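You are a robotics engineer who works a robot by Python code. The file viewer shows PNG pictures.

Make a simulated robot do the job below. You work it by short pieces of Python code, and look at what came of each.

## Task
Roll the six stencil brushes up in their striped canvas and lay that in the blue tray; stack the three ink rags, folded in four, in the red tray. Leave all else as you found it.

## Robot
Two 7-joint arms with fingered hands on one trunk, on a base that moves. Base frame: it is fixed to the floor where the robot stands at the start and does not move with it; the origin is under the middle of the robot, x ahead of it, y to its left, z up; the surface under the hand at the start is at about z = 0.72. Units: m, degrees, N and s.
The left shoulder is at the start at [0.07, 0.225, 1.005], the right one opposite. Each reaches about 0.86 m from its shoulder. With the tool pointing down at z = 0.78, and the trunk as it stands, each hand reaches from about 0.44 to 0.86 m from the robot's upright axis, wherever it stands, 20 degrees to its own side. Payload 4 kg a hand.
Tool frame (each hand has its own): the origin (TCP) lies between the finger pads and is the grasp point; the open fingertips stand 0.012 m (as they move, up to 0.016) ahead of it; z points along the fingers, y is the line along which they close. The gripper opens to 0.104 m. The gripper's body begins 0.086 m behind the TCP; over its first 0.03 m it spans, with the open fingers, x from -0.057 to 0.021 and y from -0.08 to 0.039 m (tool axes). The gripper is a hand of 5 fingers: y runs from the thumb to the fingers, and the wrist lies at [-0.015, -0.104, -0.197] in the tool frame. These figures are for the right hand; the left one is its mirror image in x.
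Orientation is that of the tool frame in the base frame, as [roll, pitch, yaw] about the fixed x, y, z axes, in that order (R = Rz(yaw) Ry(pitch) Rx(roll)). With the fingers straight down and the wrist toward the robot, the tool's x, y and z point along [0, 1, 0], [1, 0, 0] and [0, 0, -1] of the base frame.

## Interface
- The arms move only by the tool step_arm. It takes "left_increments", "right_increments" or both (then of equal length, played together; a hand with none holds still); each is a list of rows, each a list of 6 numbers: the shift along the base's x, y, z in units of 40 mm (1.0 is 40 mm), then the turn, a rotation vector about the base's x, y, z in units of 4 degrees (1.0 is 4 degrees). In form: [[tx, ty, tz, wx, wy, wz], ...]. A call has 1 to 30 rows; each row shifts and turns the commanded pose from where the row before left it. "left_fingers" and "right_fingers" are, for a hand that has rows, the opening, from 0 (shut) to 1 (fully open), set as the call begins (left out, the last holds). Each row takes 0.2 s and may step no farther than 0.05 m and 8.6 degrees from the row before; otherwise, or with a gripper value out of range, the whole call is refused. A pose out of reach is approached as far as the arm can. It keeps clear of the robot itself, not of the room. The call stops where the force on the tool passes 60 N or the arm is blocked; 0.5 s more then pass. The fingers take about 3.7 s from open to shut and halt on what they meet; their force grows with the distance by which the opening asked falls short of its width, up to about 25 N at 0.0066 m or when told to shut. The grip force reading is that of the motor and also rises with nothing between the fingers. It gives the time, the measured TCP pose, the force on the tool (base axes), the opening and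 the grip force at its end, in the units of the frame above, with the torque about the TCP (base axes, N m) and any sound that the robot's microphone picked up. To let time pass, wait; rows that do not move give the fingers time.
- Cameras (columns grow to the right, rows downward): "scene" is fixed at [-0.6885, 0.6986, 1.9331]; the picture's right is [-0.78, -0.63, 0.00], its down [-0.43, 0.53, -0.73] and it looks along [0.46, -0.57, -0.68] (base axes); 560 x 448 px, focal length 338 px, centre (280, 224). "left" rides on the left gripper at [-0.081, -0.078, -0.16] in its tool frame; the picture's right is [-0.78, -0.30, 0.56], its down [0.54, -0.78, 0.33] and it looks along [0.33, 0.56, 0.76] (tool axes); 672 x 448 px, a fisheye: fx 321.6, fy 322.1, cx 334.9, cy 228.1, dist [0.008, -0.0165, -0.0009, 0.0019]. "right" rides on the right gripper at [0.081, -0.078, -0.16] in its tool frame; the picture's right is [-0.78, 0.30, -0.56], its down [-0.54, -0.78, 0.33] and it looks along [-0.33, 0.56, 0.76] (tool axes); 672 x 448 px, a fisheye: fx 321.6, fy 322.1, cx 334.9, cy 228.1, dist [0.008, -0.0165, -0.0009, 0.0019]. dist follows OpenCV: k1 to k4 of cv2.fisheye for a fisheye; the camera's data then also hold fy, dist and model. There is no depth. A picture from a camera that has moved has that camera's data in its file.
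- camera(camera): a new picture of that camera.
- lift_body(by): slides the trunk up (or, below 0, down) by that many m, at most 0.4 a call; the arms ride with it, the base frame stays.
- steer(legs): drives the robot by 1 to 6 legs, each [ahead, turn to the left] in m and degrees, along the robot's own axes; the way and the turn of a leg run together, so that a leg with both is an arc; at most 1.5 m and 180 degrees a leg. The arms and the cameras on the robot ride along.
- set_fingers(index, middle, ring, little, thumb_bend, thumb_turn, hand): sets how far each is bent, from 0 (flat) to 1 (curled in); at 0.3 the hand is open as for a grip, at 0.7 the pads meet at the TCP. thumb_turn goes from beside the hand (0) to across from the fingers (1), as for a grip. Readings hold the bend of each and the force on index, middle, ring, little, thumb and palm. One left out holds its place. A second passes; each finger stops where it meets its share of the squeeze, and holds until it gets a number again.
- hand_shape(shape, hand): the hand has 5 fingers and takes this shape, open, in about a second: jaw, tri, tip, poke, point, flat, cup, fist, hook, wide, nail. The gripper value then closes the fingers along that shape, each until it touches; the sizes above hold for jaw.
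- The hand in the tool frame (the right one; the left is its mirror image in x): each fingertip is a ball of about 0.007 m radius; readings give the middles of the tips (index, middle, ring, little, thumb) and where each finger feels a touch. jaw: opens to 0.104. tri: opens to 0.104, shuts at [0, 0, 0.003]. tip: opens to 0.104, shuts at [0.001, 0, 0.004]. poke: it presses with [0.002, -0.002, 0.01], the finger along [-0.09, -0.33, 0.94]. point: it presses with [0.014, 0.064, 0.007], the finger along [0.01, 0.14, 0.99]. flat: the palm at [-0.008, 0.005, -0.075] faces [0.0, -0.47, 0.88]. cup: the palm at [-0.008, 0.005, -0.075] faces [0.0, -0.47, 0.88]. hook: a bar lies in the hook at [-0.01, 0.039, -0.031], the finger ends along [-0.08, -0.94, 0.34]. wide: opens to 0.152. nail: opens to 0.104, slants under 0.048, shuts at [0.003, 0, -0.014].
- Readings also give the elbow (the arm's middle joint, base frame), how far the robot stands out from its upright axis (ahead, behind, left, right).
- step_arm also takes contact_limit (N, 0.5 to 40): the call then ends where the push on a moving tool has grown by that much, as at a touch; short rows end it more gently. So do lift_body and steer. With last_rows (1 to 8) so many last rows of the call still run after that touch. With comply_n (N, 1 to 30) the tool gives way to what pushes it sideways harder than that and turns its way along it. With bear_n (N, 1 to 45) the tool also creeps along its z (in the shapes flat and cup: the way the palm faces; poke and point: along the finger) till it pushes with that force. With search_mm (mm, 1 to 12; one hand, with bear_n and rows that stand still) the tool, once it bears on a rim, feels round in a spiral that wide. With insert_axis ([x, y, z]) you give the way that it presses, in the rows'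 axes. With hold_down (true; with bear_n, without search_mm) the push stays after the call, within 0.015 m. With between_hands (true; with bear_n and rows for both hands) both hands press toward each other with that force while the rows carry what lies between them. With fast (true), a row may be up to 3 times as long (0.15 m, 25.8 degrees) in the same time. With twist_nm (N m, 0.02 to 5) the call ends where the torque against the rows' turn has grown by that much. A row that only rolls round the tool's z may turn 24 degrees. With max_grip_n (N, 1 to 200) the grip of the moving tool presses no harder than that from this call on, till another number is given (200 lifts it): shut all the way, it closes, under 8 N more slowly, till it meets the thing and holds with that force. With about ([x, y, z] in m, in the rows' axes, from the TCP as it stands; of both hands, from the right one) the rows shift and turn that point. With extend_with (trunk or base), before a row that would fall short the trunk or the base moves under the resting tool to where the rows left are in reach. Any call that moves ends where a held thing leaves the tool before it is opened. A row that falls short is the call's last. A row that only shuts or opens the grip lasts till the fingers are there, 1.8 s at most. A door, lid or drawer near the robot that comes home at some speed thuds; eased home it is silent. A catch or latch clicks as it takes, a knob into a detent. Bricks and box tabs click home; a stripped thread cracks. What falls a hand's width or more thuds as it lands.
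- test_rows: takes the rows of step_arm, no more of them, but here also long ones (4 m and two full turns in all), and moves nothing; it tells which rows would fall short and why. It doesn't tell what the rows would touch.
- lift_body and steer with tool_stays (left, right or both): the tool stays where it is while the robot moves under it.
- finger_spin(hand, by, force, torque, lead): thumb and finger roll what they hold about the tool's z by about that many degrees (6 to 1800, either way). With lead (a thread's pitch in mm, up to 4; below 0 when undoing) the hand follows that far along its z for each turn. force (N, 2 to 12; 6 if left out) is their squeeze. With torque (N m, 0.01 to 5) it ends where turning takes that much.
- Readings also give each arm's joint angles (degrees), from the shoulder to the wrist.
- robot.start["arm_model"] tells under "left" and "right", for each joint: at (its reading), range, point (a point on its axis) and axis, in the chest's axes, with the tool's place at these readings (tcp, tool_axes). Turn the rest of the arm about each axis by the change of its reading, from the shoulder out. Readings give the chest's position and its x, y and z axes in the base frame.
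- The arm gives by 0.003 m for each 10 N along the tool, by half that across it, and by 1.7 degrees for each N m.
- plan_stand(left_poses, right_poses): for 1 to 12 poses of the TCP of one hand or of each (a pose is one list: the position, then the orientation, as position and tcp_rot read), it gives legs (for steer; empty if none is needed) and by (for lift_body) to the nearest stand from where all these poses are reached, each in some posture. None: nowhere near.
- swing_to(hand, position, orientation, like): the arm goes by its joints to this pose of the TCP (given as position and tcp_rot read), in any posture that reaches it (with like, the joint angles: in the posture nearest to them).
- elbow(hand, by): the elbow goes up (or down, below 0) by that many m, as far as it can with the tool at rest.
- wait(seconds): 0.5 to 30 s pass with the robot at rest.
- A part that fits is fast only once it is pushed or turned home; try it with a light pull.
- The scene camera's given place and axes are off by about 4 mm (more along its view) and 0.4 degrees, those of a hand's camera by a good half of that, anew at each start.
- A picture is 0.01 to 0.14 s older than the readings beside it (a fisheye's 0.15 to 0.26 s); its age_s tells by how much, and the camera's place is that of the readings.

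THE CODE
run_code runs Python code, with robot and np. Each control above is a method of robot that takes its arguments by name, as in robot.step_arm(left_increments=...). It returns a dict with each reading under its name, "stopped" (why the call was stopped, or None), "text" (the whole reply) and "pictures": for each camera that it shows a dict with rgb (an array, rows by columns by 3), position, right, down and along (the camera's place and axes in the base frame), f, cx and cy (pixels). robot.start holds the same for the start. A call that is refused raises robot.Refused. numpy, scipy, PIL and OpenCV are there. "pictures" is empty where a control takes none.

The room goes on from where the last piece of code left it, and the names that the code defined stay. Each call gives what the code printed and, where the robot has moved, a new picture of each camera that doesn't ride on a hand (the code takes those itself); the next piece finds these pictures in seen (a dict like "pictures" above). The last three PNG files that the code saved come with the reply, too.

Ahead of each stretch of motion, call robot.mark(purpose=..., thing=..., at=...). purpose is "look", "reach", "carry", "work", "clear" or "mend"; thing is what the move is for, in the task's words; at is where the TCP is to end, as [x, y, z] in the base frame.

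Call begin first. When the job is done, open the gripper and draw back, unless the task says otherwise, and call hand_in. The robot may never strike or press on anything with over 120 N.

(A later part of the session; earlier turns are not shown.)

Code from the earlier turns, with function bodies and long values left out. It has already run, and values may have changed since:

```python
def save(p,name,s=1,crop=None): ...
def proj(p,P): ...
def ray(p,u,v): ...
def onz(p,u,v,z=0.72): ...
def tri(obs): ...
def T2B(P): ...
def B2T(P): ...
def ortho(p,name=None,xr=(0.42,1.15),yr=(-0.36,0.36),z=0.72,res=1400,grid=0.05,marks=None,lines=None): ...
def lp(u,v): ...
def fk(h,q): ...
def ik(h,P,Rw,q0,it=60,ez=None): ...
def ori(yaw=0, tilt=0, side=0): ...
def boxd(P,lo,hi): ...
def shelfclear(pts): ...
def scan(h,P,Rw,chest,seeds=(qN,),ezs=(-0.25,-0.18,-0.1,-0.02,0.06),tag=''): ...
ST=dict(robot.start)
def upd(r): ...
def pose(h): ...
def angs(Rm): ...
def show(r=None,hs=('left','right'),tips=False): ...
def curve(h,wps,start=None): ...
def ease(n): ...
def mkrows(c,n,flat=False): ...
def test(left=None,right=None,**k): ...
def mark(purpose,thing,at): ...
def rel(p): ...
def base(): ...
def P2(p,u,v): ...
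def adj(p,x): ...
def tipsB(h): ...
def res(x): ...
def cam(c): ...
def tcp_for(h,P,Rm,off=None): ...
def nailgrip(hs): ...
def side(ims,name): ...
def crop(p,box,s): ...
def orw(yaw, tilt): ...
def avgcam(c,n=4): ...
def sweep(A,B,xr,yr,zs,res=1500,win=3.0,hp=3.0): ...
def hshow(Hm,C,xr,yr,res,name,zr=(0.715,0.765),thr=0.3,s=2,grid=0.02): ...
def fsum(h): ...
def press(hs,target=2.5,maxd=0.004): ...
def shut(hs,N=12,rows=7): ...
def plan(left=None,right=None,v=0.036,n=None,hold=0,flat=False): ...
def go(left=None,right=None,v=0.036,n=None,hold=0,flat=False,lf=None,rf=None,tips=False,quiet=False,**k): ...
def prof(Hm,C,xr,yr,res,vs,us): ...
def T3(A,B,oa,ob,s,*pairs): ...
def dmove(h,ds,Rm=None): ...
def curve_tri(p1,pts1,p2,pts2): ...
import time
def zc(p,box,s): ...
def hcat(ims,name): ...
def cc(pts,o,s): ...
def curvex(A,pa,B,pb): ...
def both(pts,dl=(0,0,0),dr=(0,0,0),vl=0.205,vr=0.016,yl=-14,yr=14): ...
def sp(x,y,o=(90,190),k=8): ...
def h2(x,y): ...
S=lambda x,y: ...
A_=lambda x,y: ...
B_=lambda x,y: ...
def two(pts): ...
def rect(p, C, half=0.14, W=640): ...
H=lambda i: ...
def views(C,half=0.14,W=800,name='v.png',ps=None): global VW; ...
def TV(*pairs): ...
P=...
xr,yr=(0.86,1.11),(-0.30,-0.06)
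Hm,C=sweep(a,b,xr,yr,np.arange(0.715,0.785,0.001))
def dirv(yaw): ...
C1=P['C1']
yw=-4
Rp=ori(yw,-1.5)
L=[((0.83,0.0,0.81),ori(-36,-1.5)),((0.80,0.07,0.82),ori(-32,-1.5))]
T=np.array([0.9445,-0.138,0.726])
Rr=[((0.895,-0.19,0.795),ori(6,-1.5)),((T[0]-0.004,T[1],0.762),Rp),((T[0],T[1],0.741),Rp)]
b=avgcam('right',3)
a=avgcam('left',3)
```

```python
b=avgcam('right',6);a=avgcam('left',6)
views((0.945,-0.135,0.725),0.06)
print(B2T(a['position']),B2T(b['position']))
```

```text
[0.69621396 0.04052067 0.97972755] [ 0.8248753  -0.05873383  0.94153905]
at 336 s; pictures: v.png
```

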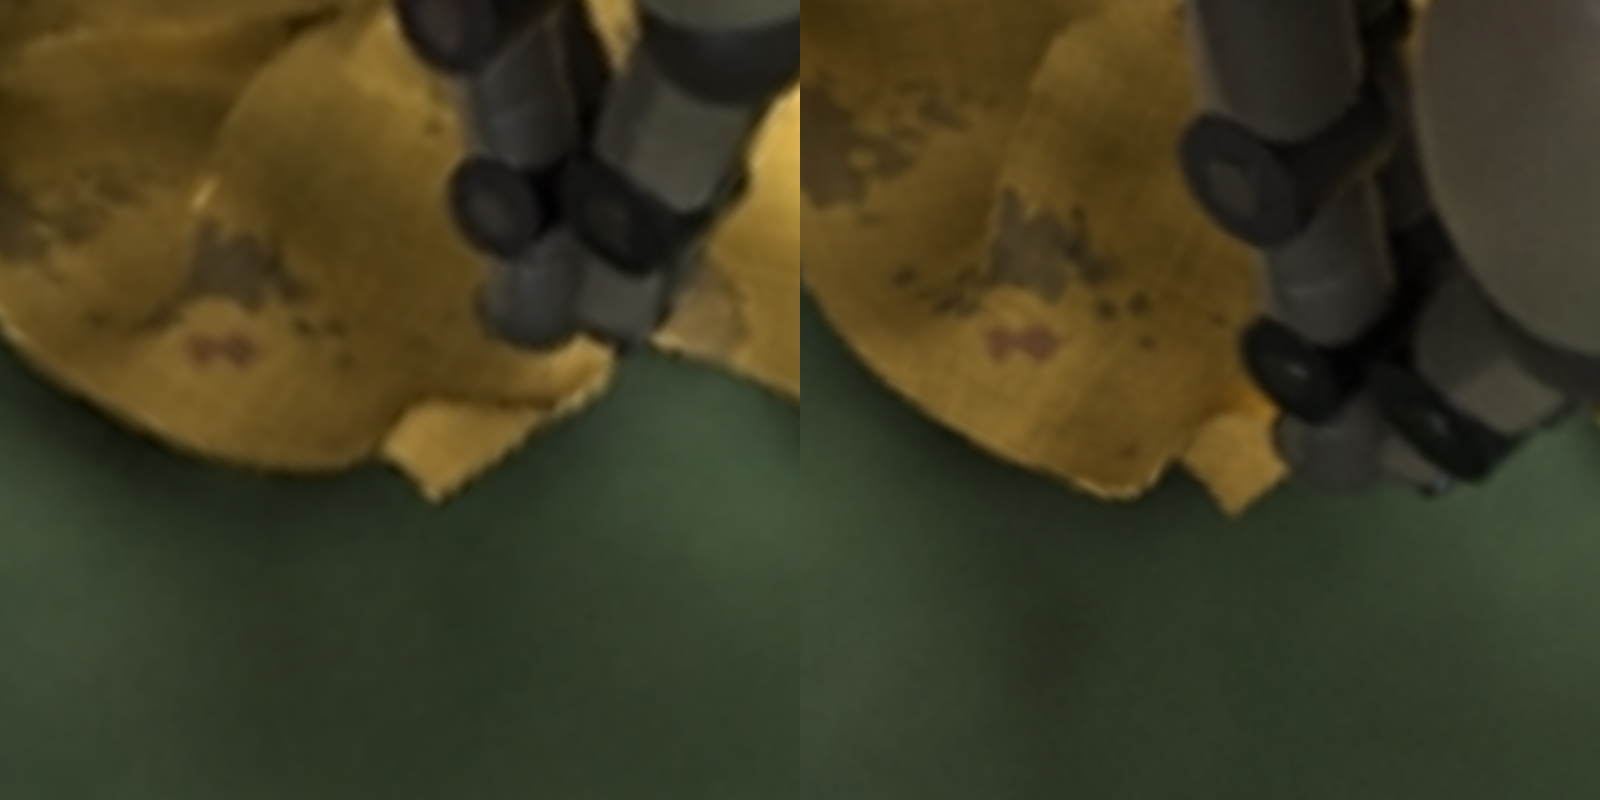

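```python
P=TV(('C1',437,502,1233,518),('ridge L',385,450,1180,462),('red',220,348,1020,343),('valley',410,407,1208,415))
ortho(a,'oa.png',xr=(0.89,1.02),yr=(-0.22,-0.08),z=0.725,res=6000,grid=0.01)
```

```text
C1 [ 0.9278 -0.1297  0.7197] [ 0.1 -0. ]
ridge L [ 0.9377 -0.1271  0.7241] [-0.1  0.1]
red [ 0.9644 -0.1157  0.731 ] [-0.  0.]
valley [ 0.941  -0.134   0.7267] [-0.  0.]
at 336 s; pictures: oa.png
```

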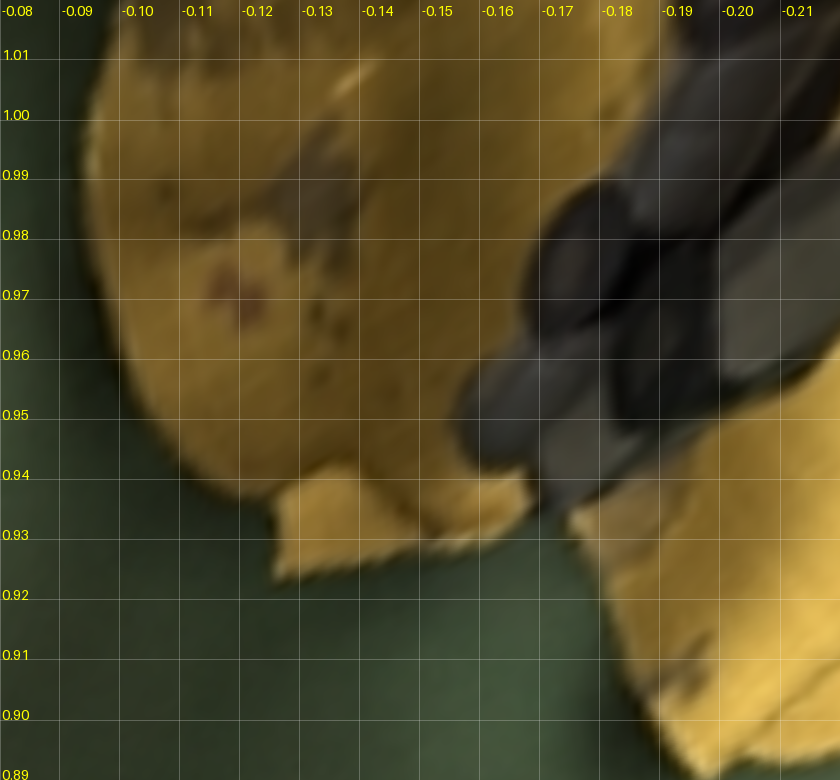

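```python
T=np.array([0.951,-0.1315,0.7255]);Rp=ori(6,-1.5)
mark('mend','yellow ink rag',T)
go(right=[((0.932,-0.133,0.768),Rp),((0.949,-0.1315,0.752),Rp)],rf=0.3,n=5,quiet=True)
go(right=[(T,Rp)],n=3,hold=1,tips=True)
b=cam('right');a=cam('left');views((0.95,-0.135,0.73),0.06,name='v1.png')
shut(('right',),12,7)
b=cam('right');a=cam('left');views((0.95,-0.135,0.73),0.06,name='v2.png')
```

```text
right [ 0.9523 -0.131   0.7317] [ 6.  -0.9  0.3] F [0.2, -1.5, 8.0] w 0.0316 gf 0.0 [0.0, 0.0, 0.0, 0.0, 0.0, 0.1] q [  72   29  -88   68 -127   50 -135] elb [ 0.61 -0.34  1.  ]
   tips [[0.0089, 0.0208, 0.0033], [-0.0086, 0.0216, 0.0033], [-0.0241, -0.0076, -0.0557], [-0.036, -0.0075, -0.0614], [0.0006, -0.0236, 0.0032]] [0.6, 0.59, 0.95, 0.96, 0.58, 1.0]
t 339.4
right [ 0.9529 -0.1307  0.7331] [ 6.1 -1.   0.2] F [1.9, -1.0, 9.1] w 0.0 gf 11.8 [0.0, 0.0, 0.0, 0.0, 0.0, 0.0] q [  73   29  -88   68 -127   50 -135] elb [ 0.61 -0.33  1.  ]
   tips [[0.01, 0.0036, 0.0049], [-0.0085, 0.0047, 0.0053], [-0.0259, -0.0076, -0.0581], [-0.0354, -0.008, -0.0636], [0.0, -0.0088, 0.0047]] [0.69, 0.7, 0.97, 0.98, 0.7, 1.0]
t 341.3
at 342 s; pictures: scene, v1.png, v2.png
```

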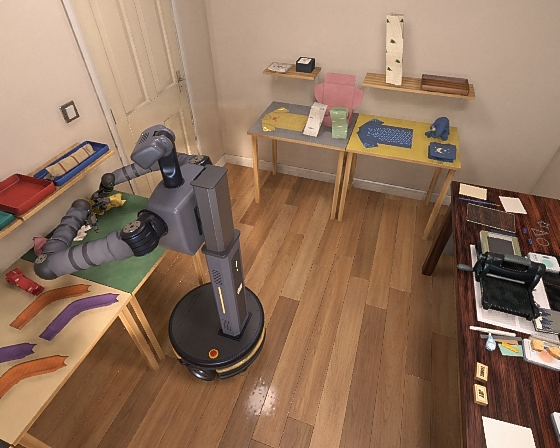

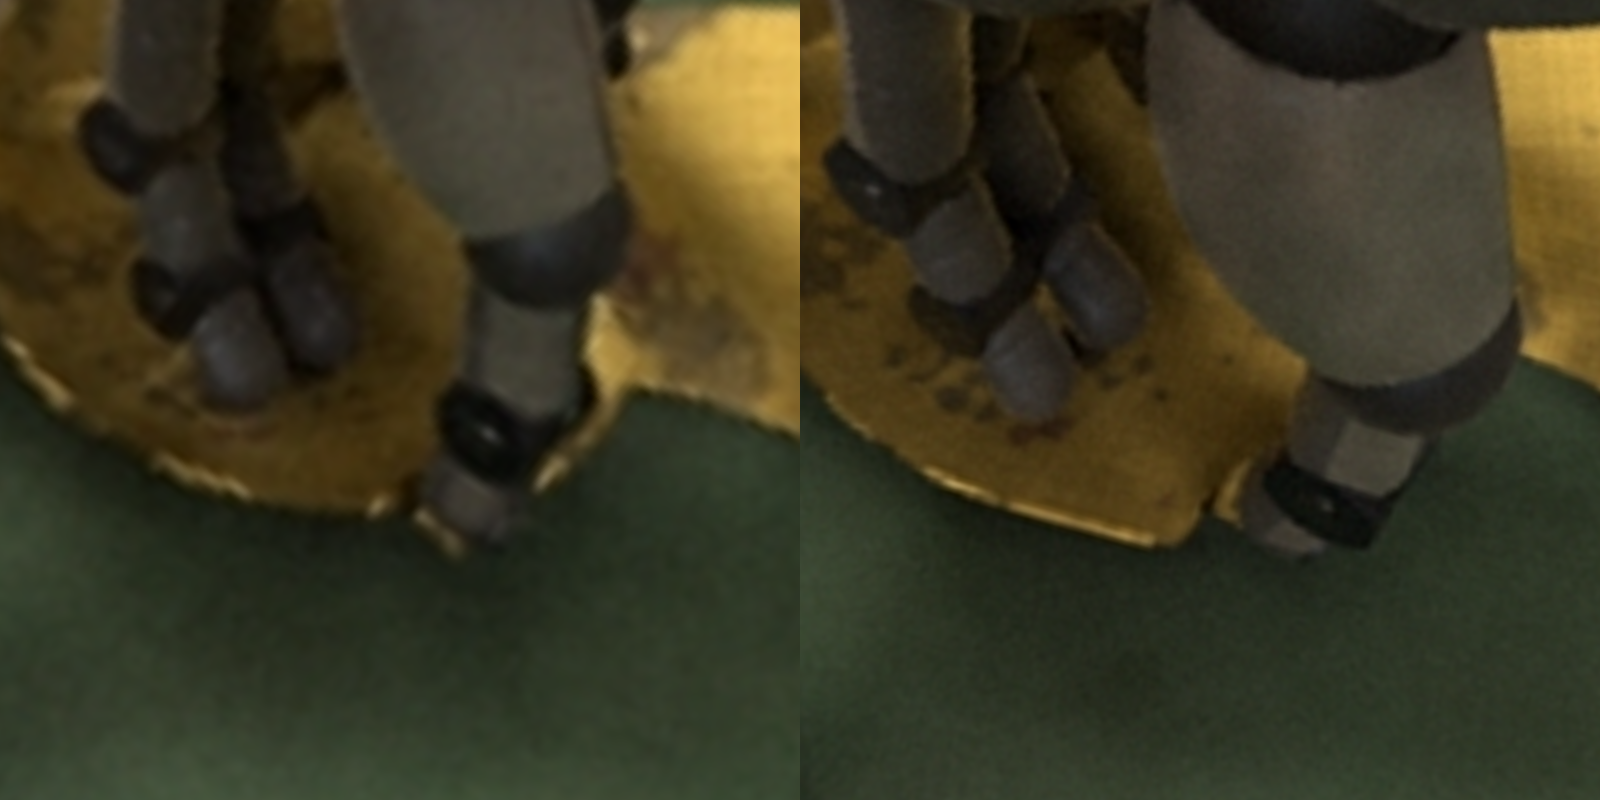

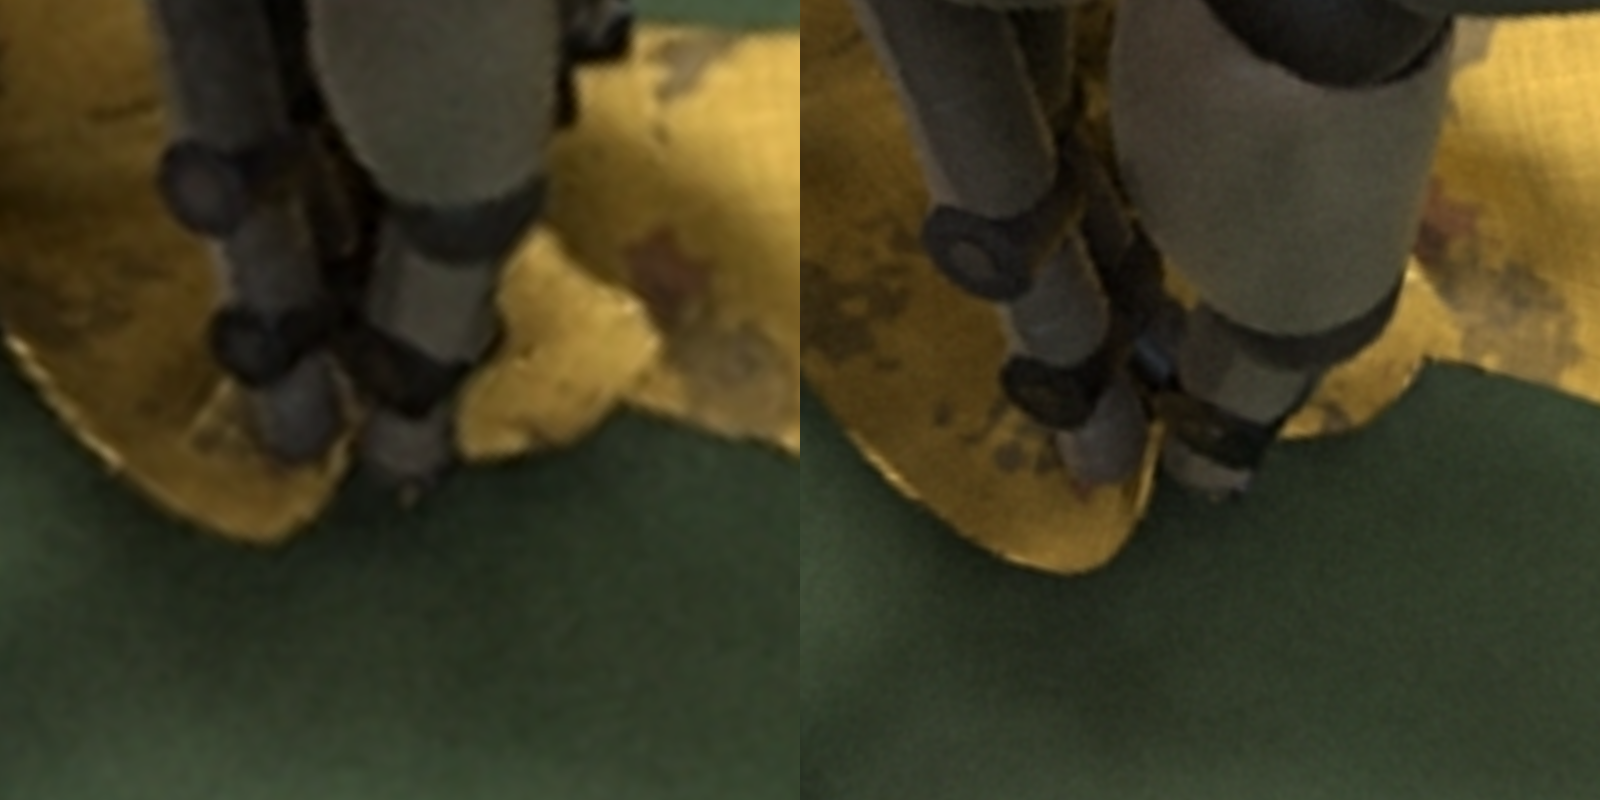

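```python
mark('carry','yellow ink rag',(0.74,-0.15,1.05))
Rr=[((0.938,-0.133,0.755),Rp),((0.85,-0.14,0.81),ori(8,-3)),((0.765,-0.15,0.93),ori(10,-6)),((0.745,-0.15,1.05),ori(10,-6))]
r=test(right=Rr,v=0.035)
if 'every row is in reach' in r['text']:
    go(right=Rr,v=0.035,hold=3,tips=True)
    time.sleep(0.8)
    b=avgcam('right',2);a=avgcam('left',2);s=avgcam('scene',3)
    save(a,'l.png',2);save(b,'r.png',2);zc(s,(60,140,180,260),7).save('s.png')
```

```text
14 rows: every row is in reach
right [ 0.7452 -0.1499  1.0506] [10.3 -6.1  0.3] F [0.4, 0.1, -1.2] w 0.0 gf 11.8 [0.0, 0.0, 0.0, 0.0, 0.1, 0.1] q [ 101   51  -71  114  -96   93 -128] elb [ 0.54 -0.44  1.14]
   tips [[0.0084, -0.0003, 0.0028], [-0.0096, 0.0041, 0.0057], [-0.0244, -0.0037, -0.0648], [-0.0369, -0.0062, -0.0697], [-0.0027, -0.0062, 0.0038]] [0.71, 0.7, 1.0, 1.0, 0.7, 1.0]
t 345.1
at 348 s; pictures: scene, l.png, r.png, s.png
```

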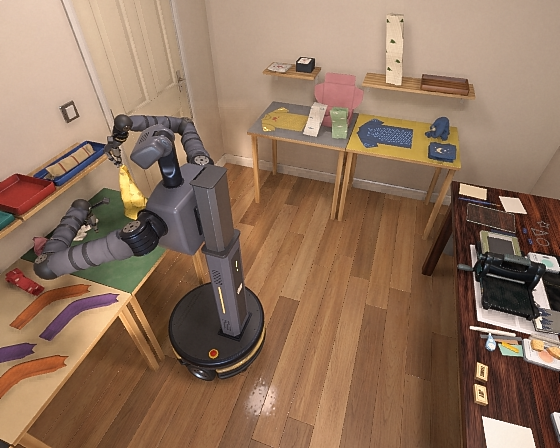

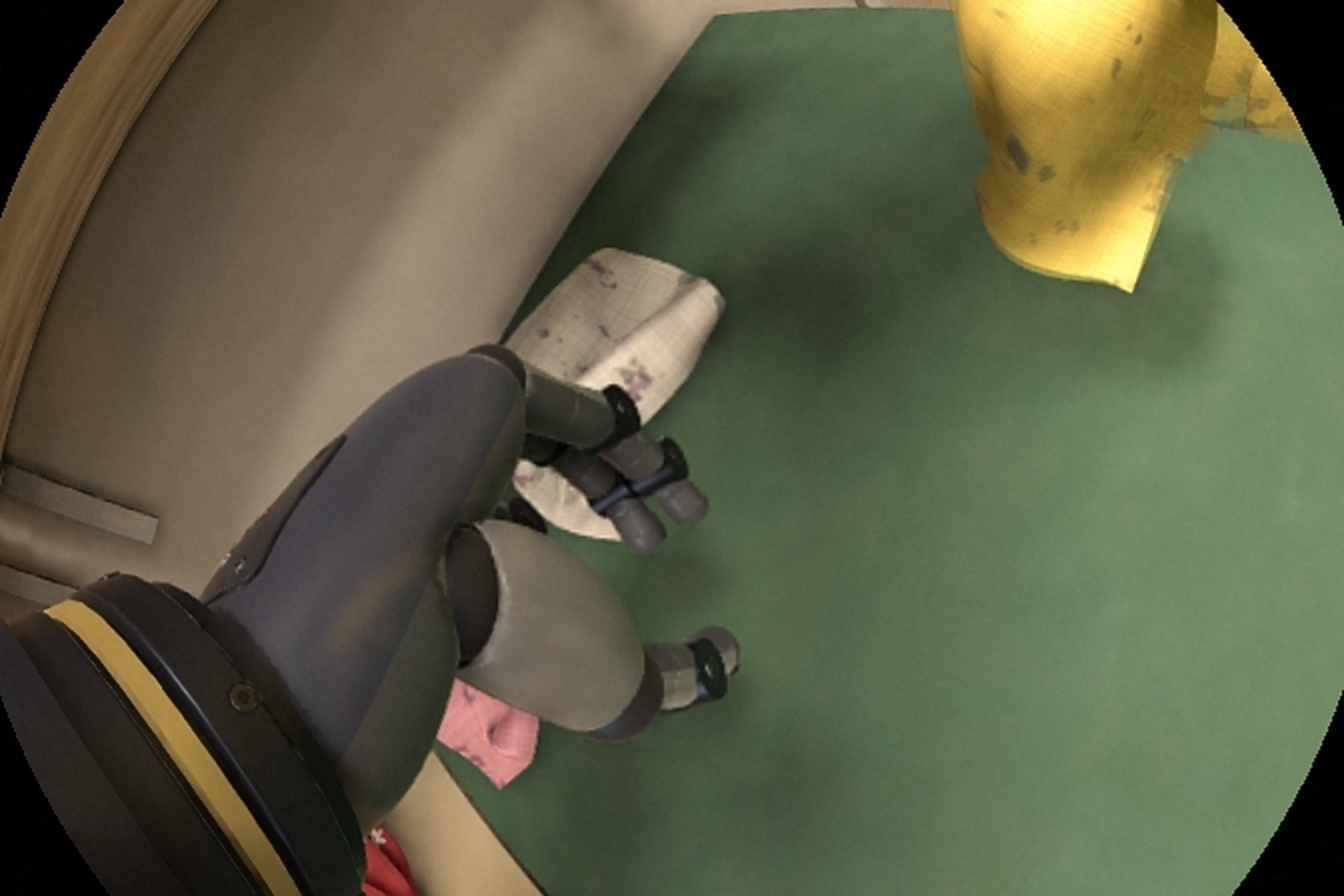

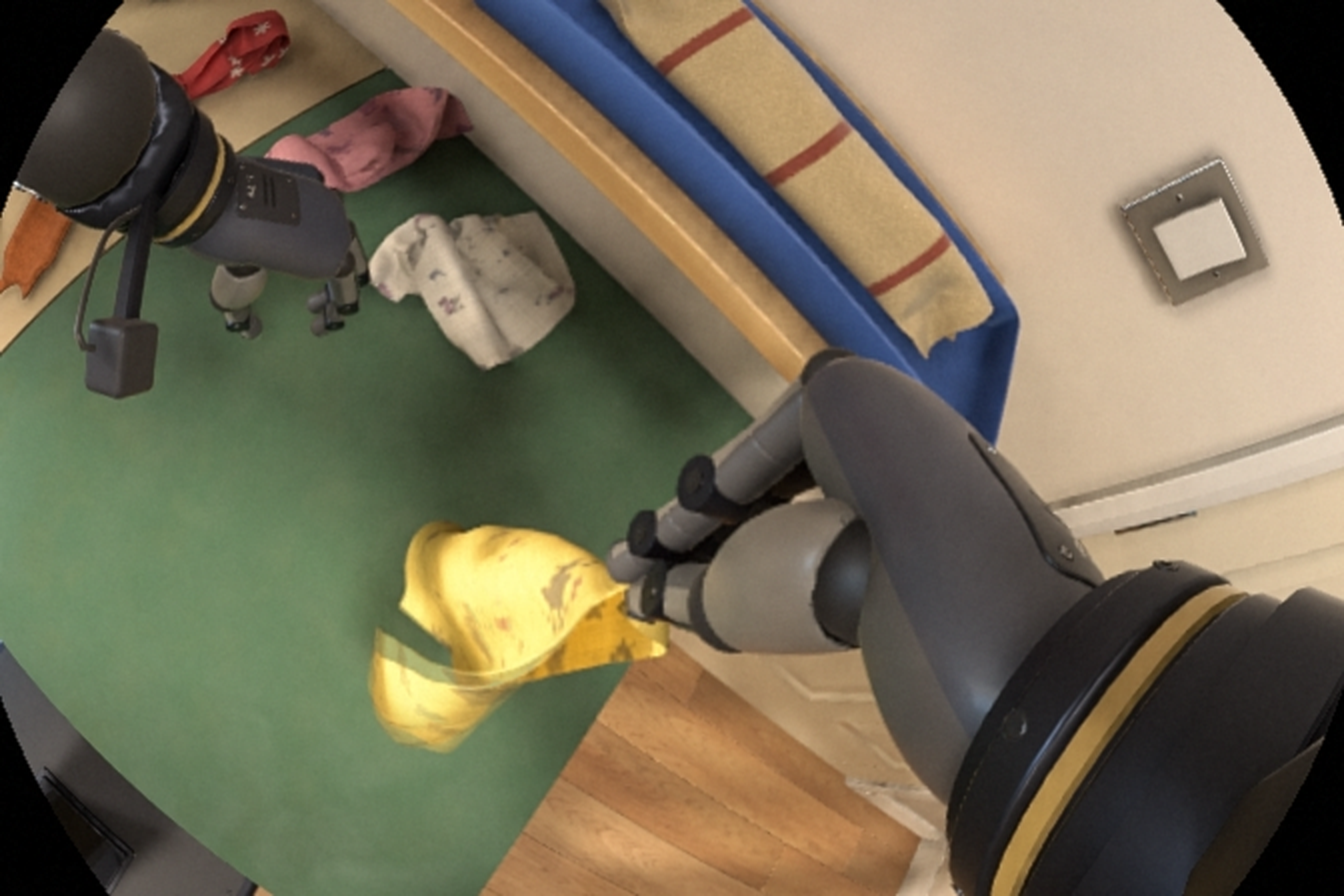

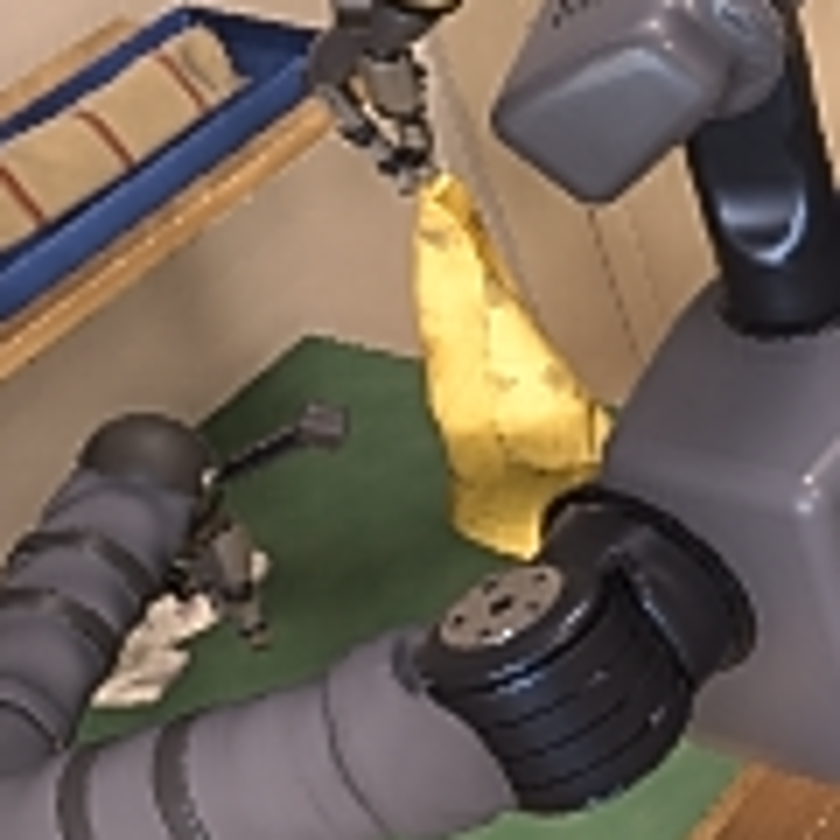

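```python
time.sleep(2.2)
b=cam('right');a=cam('left');s=cam('scene')
views((0.73,-0.15,0.84),0.17,W=640,ps=(a,b,s))
b2=cam('right');print(np.abs(b2['rgb'].astype(int)-b['rgb']).max(), (np.abs(b2['rgb'].astype(int)-b['rgb']).max(-1)>50).sum())
```

```text
22 0
at 348 s; pictures: v.png
```

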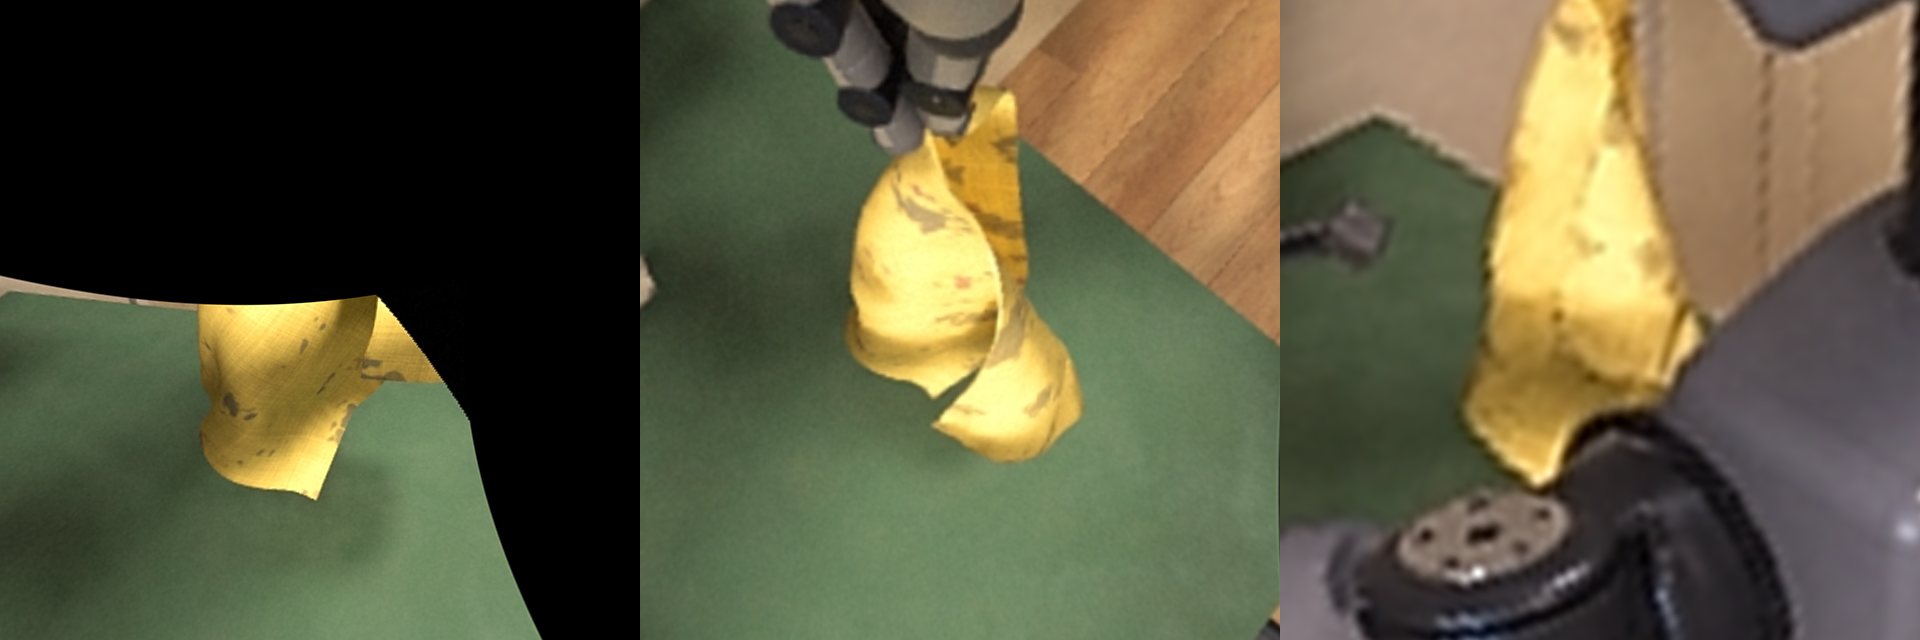

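```python
b=avgcam('right',4);a=avgcam('left',4);s=avgcam('scene',4)
views((0.73,-0.15,0.84),0.17,W=640,ps=(a,b,s))
P=TV(('low',318,500,935,399),('low3',318,500,935,399,1540,487))
print(B2T(a['position']),B2T(b['position']))
for z in (0.80,0.82,0.84,0.86): print(z,np.round(B2T(onz(b,*VW[1][1](933-640,426),z)),3),np.round(B2T(onz(b,*VW[1][1](1081-640,410),z)),3),np.round(B2T(onz(b,*VW[1][1](1015-640,462),z)),3))
hcat([zc(b,(170,240,350,400),5),zc(a,(460,0,672,160),5)],'z.png')
```

```text
low [ 0.7248 -0.1187  0.7232] [0.6 0.3]
low3 [ 0.725  -0.1097  0.7473] [-0.8 -6.8]
[0.69635588 0.04004097 0.97972696] [ 0.66890492 -0.08139384  1.22390805]
0.8 [ 0.706 -0.101  0.8  ] [ 0.649 -0.164  0.8  ] [ 0.658 -0.117  0.8  ]
0.82 [ 0.705 -0.1    0.82 ] [ 0.65 -0.16  0.82] [ 0.659 -0.115  0.82 ]
0.84 [ 0.703 -0.099  0.84 ] [ 0.651 -0.156  0.84 ] [ 0.659 -0.113  0.84 ]
0.86 [ 0.701 -0.098  0.86 ] [ 0.652 -0.152  0.86 ] [ 0.66  -0.112  0.86 ]
at 348 s; pictures: v.png, z.png
```

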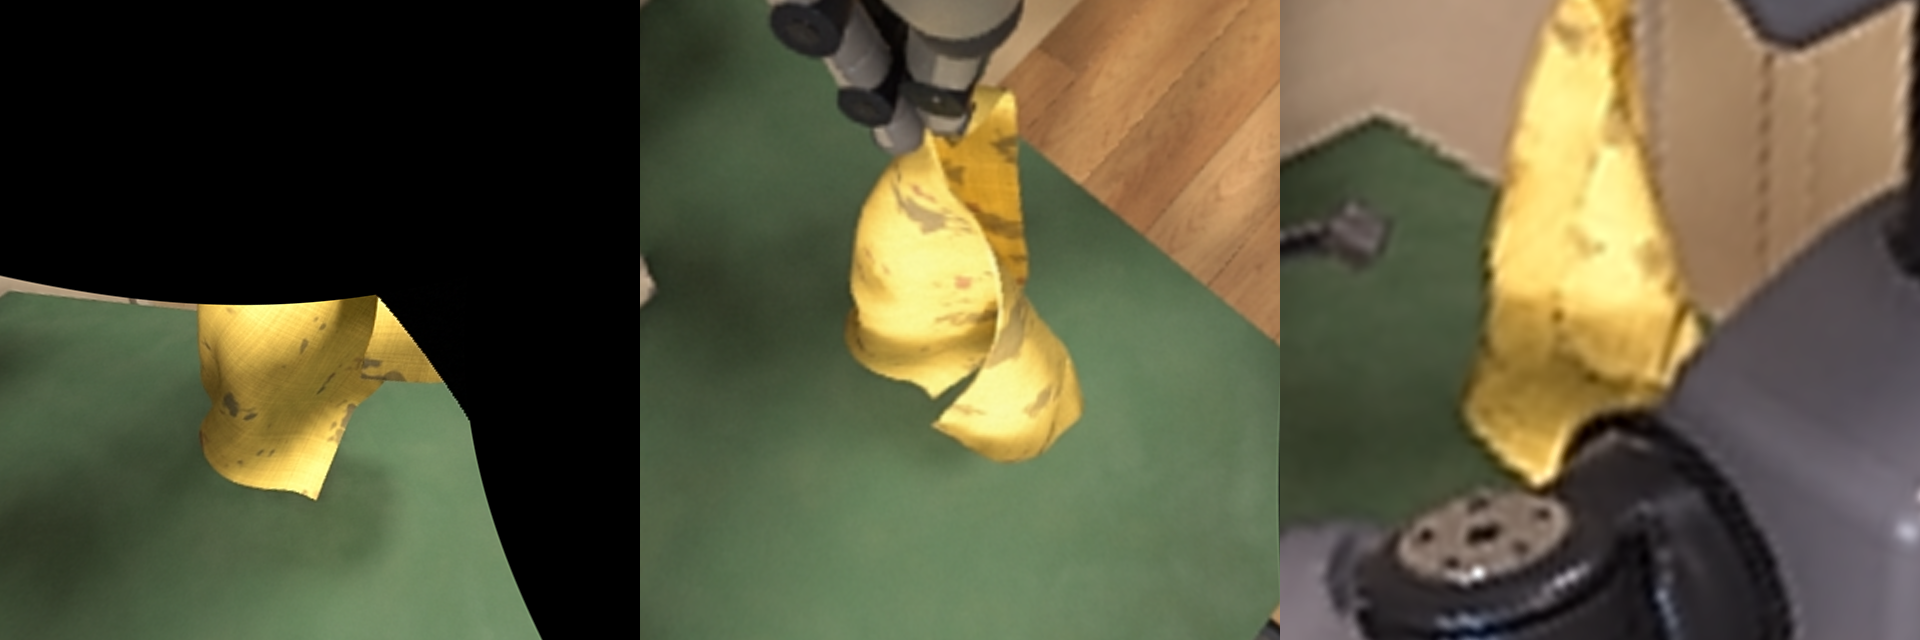

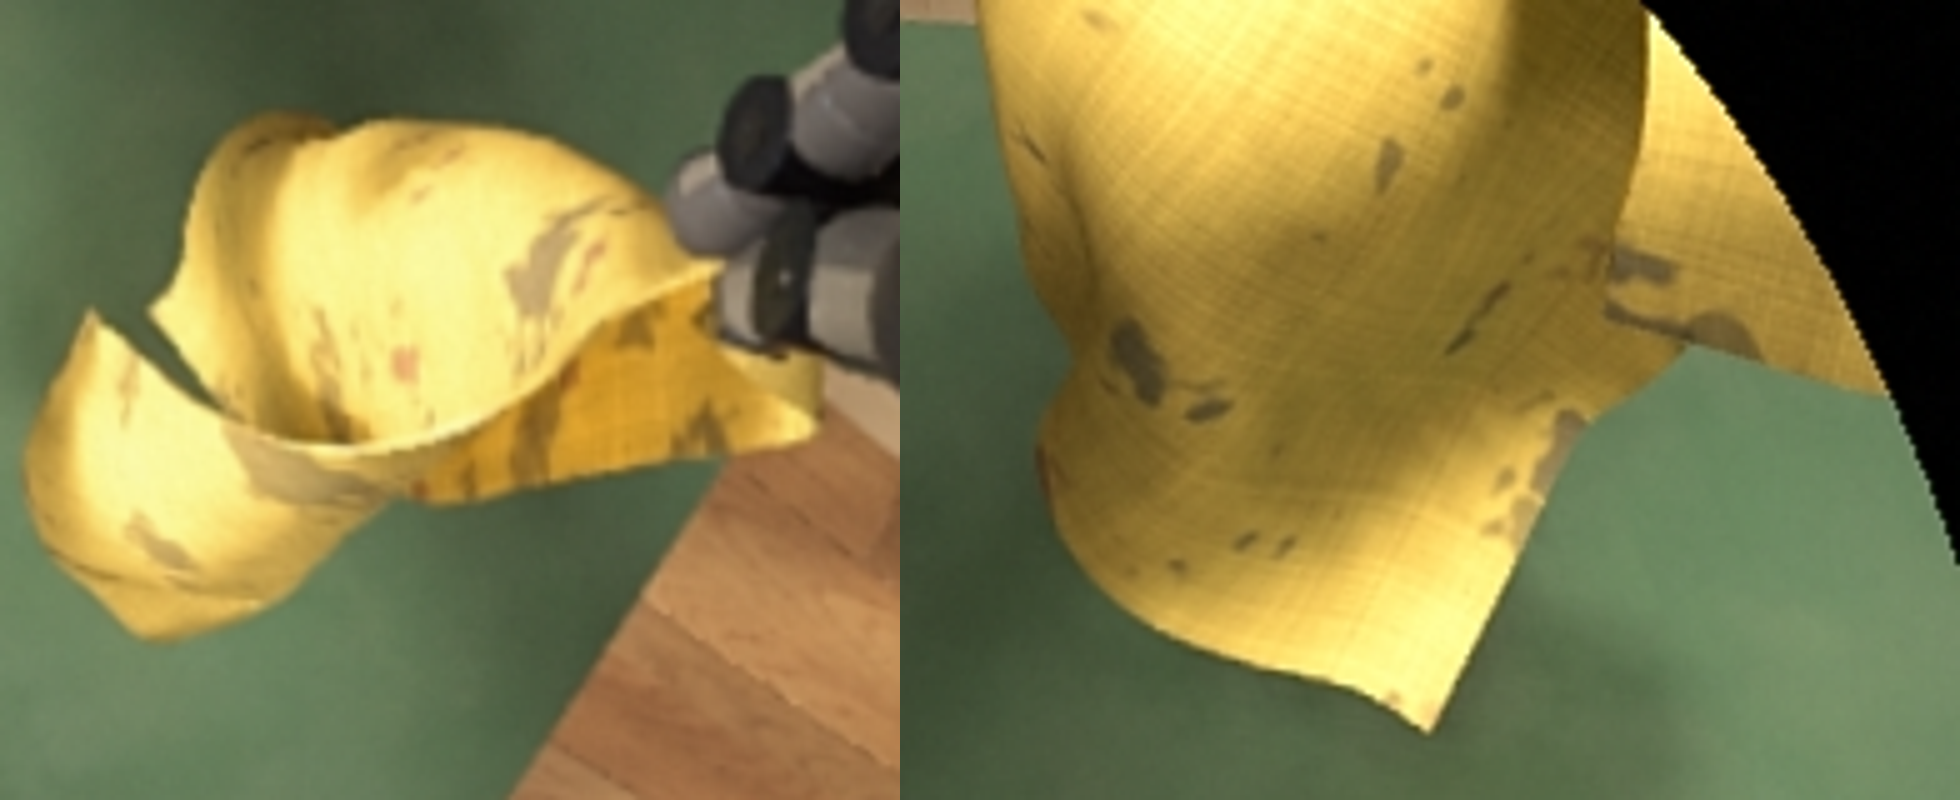

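```python
mark('reach','yellow ink rag, second corner',(0.70,-0.10,0.84))
RY=ori(-72,12,-25)
L=[((0.765,0.02,0.845),ori(-52,5,-12)),((0.730,-0.035,0.865),RY)]
r=test(left=L+[((0.70,-0.10,0.83),RY)])
if 'every row is in reach' in r['text']:
    go(left=L,lf=0.36,v=0.036,hold=1)
    time.sleep(0.4)
    b=avgcam('right',3);a=avgcam('left',3)
    views((0.70,-0.11,0.84),0.12,W=800)
    print(B2T(a['position']))
```

```text
12 rows: every row is in reach
left [ 0.7296 -0.0353  0.8656] [-72.  12. -25.] F [3.5, 2.4, -4.2] w 0.0369 gf 0.0 [0.0, 0.1, 0.0, 0.1, 0.1, 0.0] q [ 67  26 -71  91 105 -55 -14] elb [0.61 0.39 0.97]
t 350.2
[0.68964345 0.06770602 1.02271545]
at 351 s; pictures: scene, v.png
```

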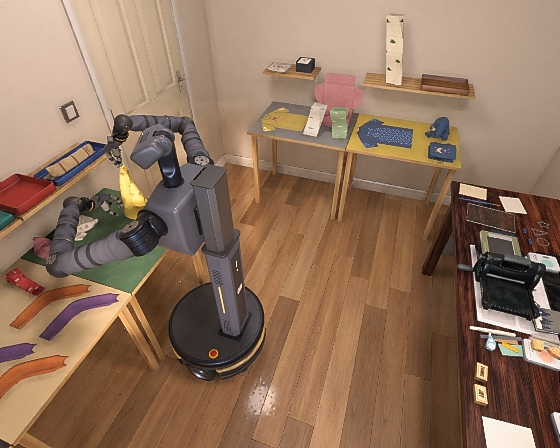

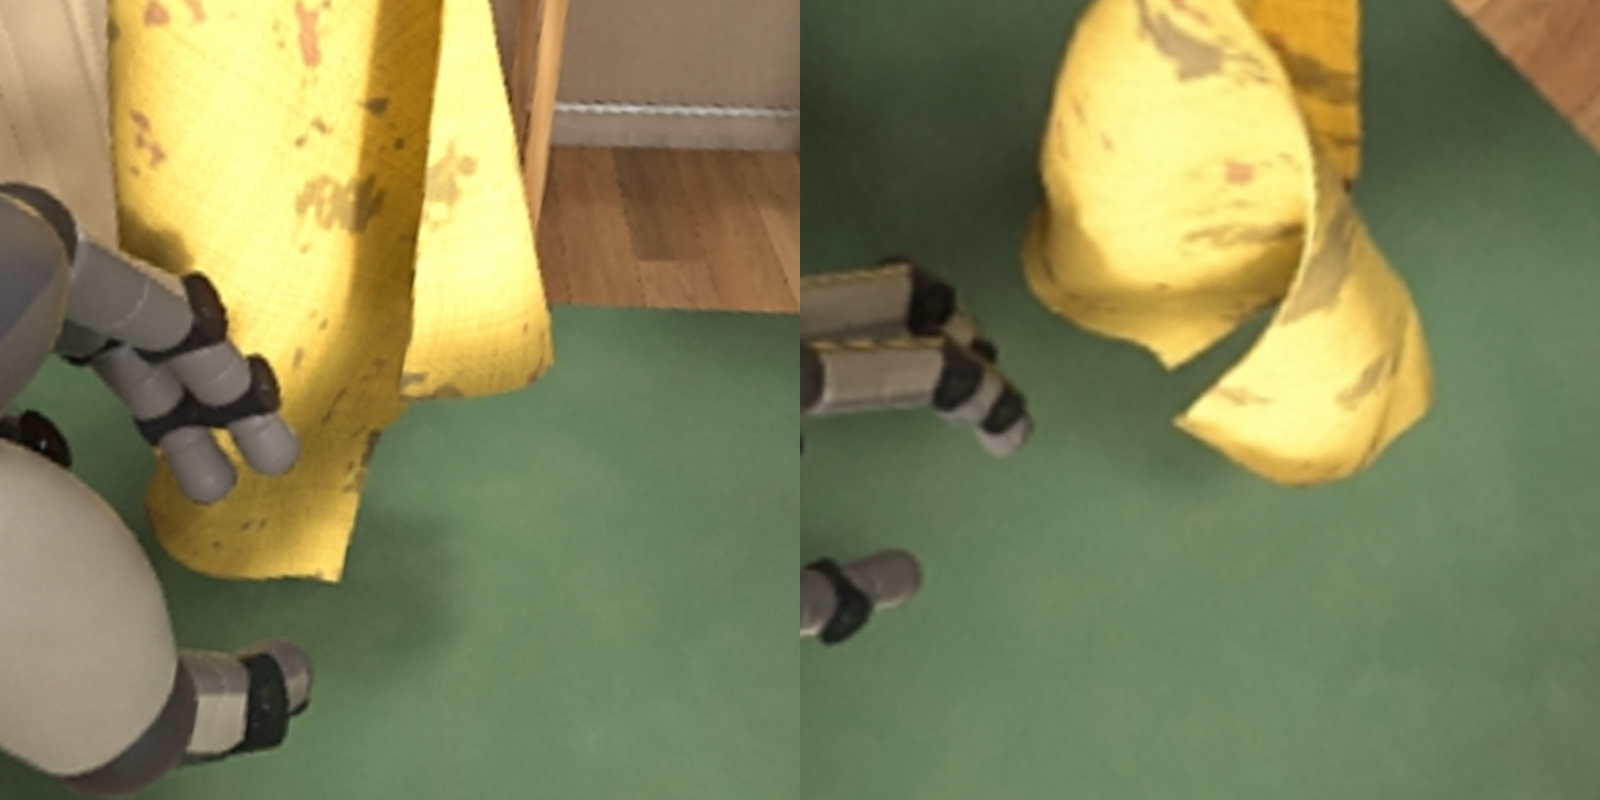

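```python
P=TV(('C3',401,399,1173,421),('spot',422,382,1245,398),('bottom',490,396,1290,485),('fold',552,362,1425,420),('stain',445,180,1375,383),('edge stain',430,200,1315,280),('low',339,582,1172,370))
hcat([zc(a,(330,160,480,310),6),zc(b,(170,270,290,390),7)],'z.png')
```

```text
C3 [ 0.6993 -0.0992  0.8514] [-0.5  0. ]
spot [ 0.6924 -0.1207  0.8371] [ 1.5 -0.1]
bottom [ 0.6679 -0.1129  0.8398] [ 6.2 -0.5]
fold [ 0.6478 -0.1612  0.8104] [-0.5  0. ]
stain [ 0.6786 -0.1419  0.8956] [13.8 -2. ]
edge stain [ 0.6963 -0.1513  0.8834] [-3.7  0.2]
low [ 0.7252 -0.1186  0.7233] [-0.1 -0. ]
at 351 s; pictures: z.png
```

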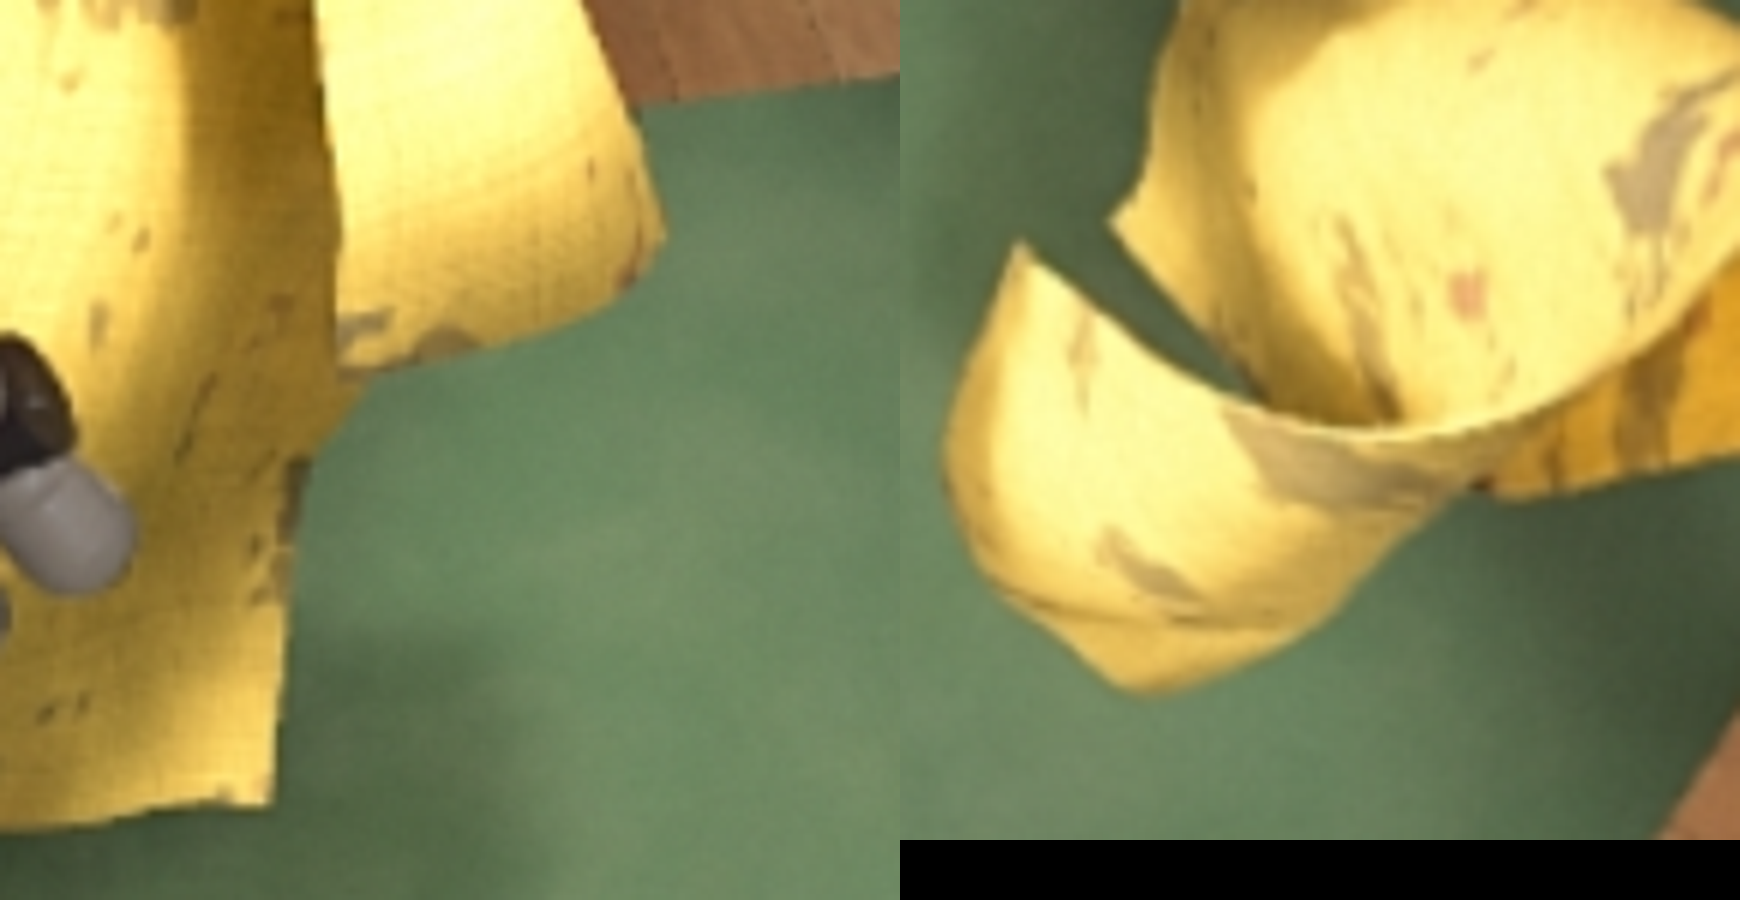

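```python
Pp=np.array([0.688,-0.117,0.855])
def tcpc(P,Rm): return np.array(P)-Rm@np.array([0,0,0.004])
ch=B2T(ST['chest position']);qL=ST['left_joint angles'];print(qL)
for yw,tl in ((-90,65),(-80,65),(-100,65),(-90,50)):
    Rm=ori(yw,tl);scan('left',tcpc(Pp,Rm),Rm,ch,seeds=(qL,),ezs=(-0.2,-0.13,-0.05),tag='yaw %d tilt %d'%(yw,tl))
Rm=ori(-88,62);T=tcpc(Pp,Rm);L=[(T-0.055*Rm[:,2],Rm),(T,Rm)]
r=test(left=L);print(T,T-0.055*Rm[:,2])
```

```text
[67.4, 26.0, -71.2, 91.4, 104.8, -55.4, -13.8]
left [ 0.688      -0.11337477  0.85669047] yaw -90 tilt 65
   none
left [ 0.68737049 -0.11342984  0.85669047] yaw -80 tilt 65
   none
left [ 0.68862951 -0.11342984  0.85669047] yaw -100 tilt 65
   none
left [ 0.688      -0.11393582  0.85757115] yaw -90 tilt 50
   q[ 48  25 -69  99 124 -26 -70] elbow[0.56 0.38 0.89] clr 0.164
11 rows: every row is in reach
[ 0.68787674 -0.11347036  0.85687789] [ 0.68618195 -0.06493783  0.88269882]
at 351 s; pictures: scene
```

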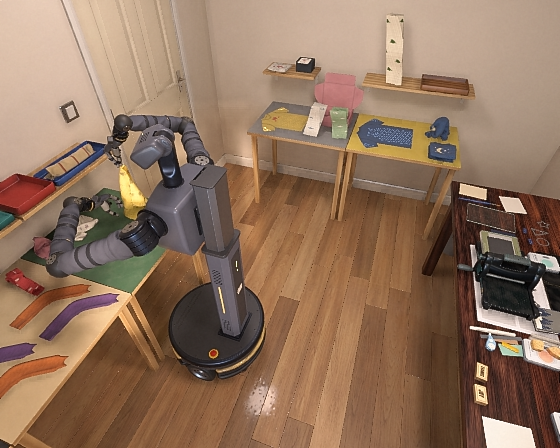

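```python
print(r['text'][:700])
for yw,tl in ((-88,62),(-88,55),(-70,60)):
    Rm=ori(yw,tl);scan('left',tcpc(Pp,Rm),Rm,ch,seeds=(qL,[40,25,-60,99,150,-20,-100]),ezs=(-0.3,-0.26,-0.22,-0.18,-0.13),tag='yaw %d tilt %d'%(yw,tl))
```

```text
every row is in reach
left fingertips at the last pose, as now bent (base frame): [[0.682, 0.115, 0.877], [0.699, 0.122, 0.877], [0.688, 0.191, 0.876], [0.696, 0.201, 0.878], [0.681, 0.142, 0.831]]
left [ 0.68787674 -0.11347036  0.85687789] yaw -88 tilt 62
   q[ 21   9 -38  96 107 -47 -75] elbow[0.46 0.3  0.79] clr 0.192
   q[ 33  20 -56  96 131 -33 -88] elbow[0.51 0.36 0.83] clr 0.192
   q[  43   25  -70   96  157  -26 -107] elbow[0.54 0.38 0.87] clr 0.192
   q[ 21   9 -38  96 107 -47 -75] elbow[0.46 0.3  0.79] clr 0.192
   q[ 33  20 -56  96 131 -33 -88] elbow[0.51 0.36 0.83] clr 0.192
   q[  43   25  -70   96  157  -26 -107] elbow[0.54 0.38 0.87] clr 0.192
left [ 0.68788565 -0.11372539  0.85729431] yaw -88 tilt 55
   q[ 22   7 -35  99  93 -51 -63] elbow[0.46 0.29 0.79] clr 0.179
   q[ 33  19 -53  99 111 -35 -68] elbow[0.51 0.35 0.83] clr 0.179
   q[ 43  24 -66  99 130 -25 -80] elbow[0.54 0.38 0.87] clr 0.179
   q[  53   27  -79   99  158  -19 -101] elbow[0.57 0.39 0.91] clr 0.179
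   q[ 22   7 -35  99  93 -51 -63] elbow[0.46 0.29 0.79] clr 0.179
   q[ 33  19 -53  99 111 -35 -68] elbow[0.51 0.35 0.83] clr 0.179
   q[ 43  24 -66  99 130 -25 -80] elbow[0.54 0.38 0.87] clr 0.179
   q[  53   27  -79   99  158  -19 -101] elbow[0.57 0.39 0.91] clr 0.179
left [ 0.68681521 -0.11374481  0.857     ] yaw -70 tilt 60
   q[ 18  16 -48 109  82 -19 -53] elbow[0.44 0.34 0.79] clr 0.232
   q[ 31  24 -63 109  81  -4 -42] elbow[0.49 0.38 0.83] clr 0.232
   q[ 42  28 -77 109  96   7 -50] elbow[0.53 0.4  0.87] clr 0.232
   q[ 53  29 -89 109  97  17 -44] elbow[0.56 0.4  0.91] clr 0.232
   q[  65   28 -104  109  101   29  -39] elbow[0.6  0.4  0.96] clr 0.232
   q[ 19  16 -48 109  82 -19 -53] elbow[0.44 0.34 0.79] clr 0.232
   q[ 31  24 -63 109  82  -4 -43] elbow[0.49 0.38 0.83] clr 0.232
   q[ 42  28 -77 109  97   7 -50] elbow[0.53 0.4  0.87] clr 0.232
   q[ 53  29 -89 109  97  17 -44] elbow[0.56 0.4  0.91] clr 0.232
   q[  65   28 -104  109  101   29  -39] elbow[0.6  0.4  0.96] clr 0.232
at 351 s; pictures: none, as the robot has not moved
```

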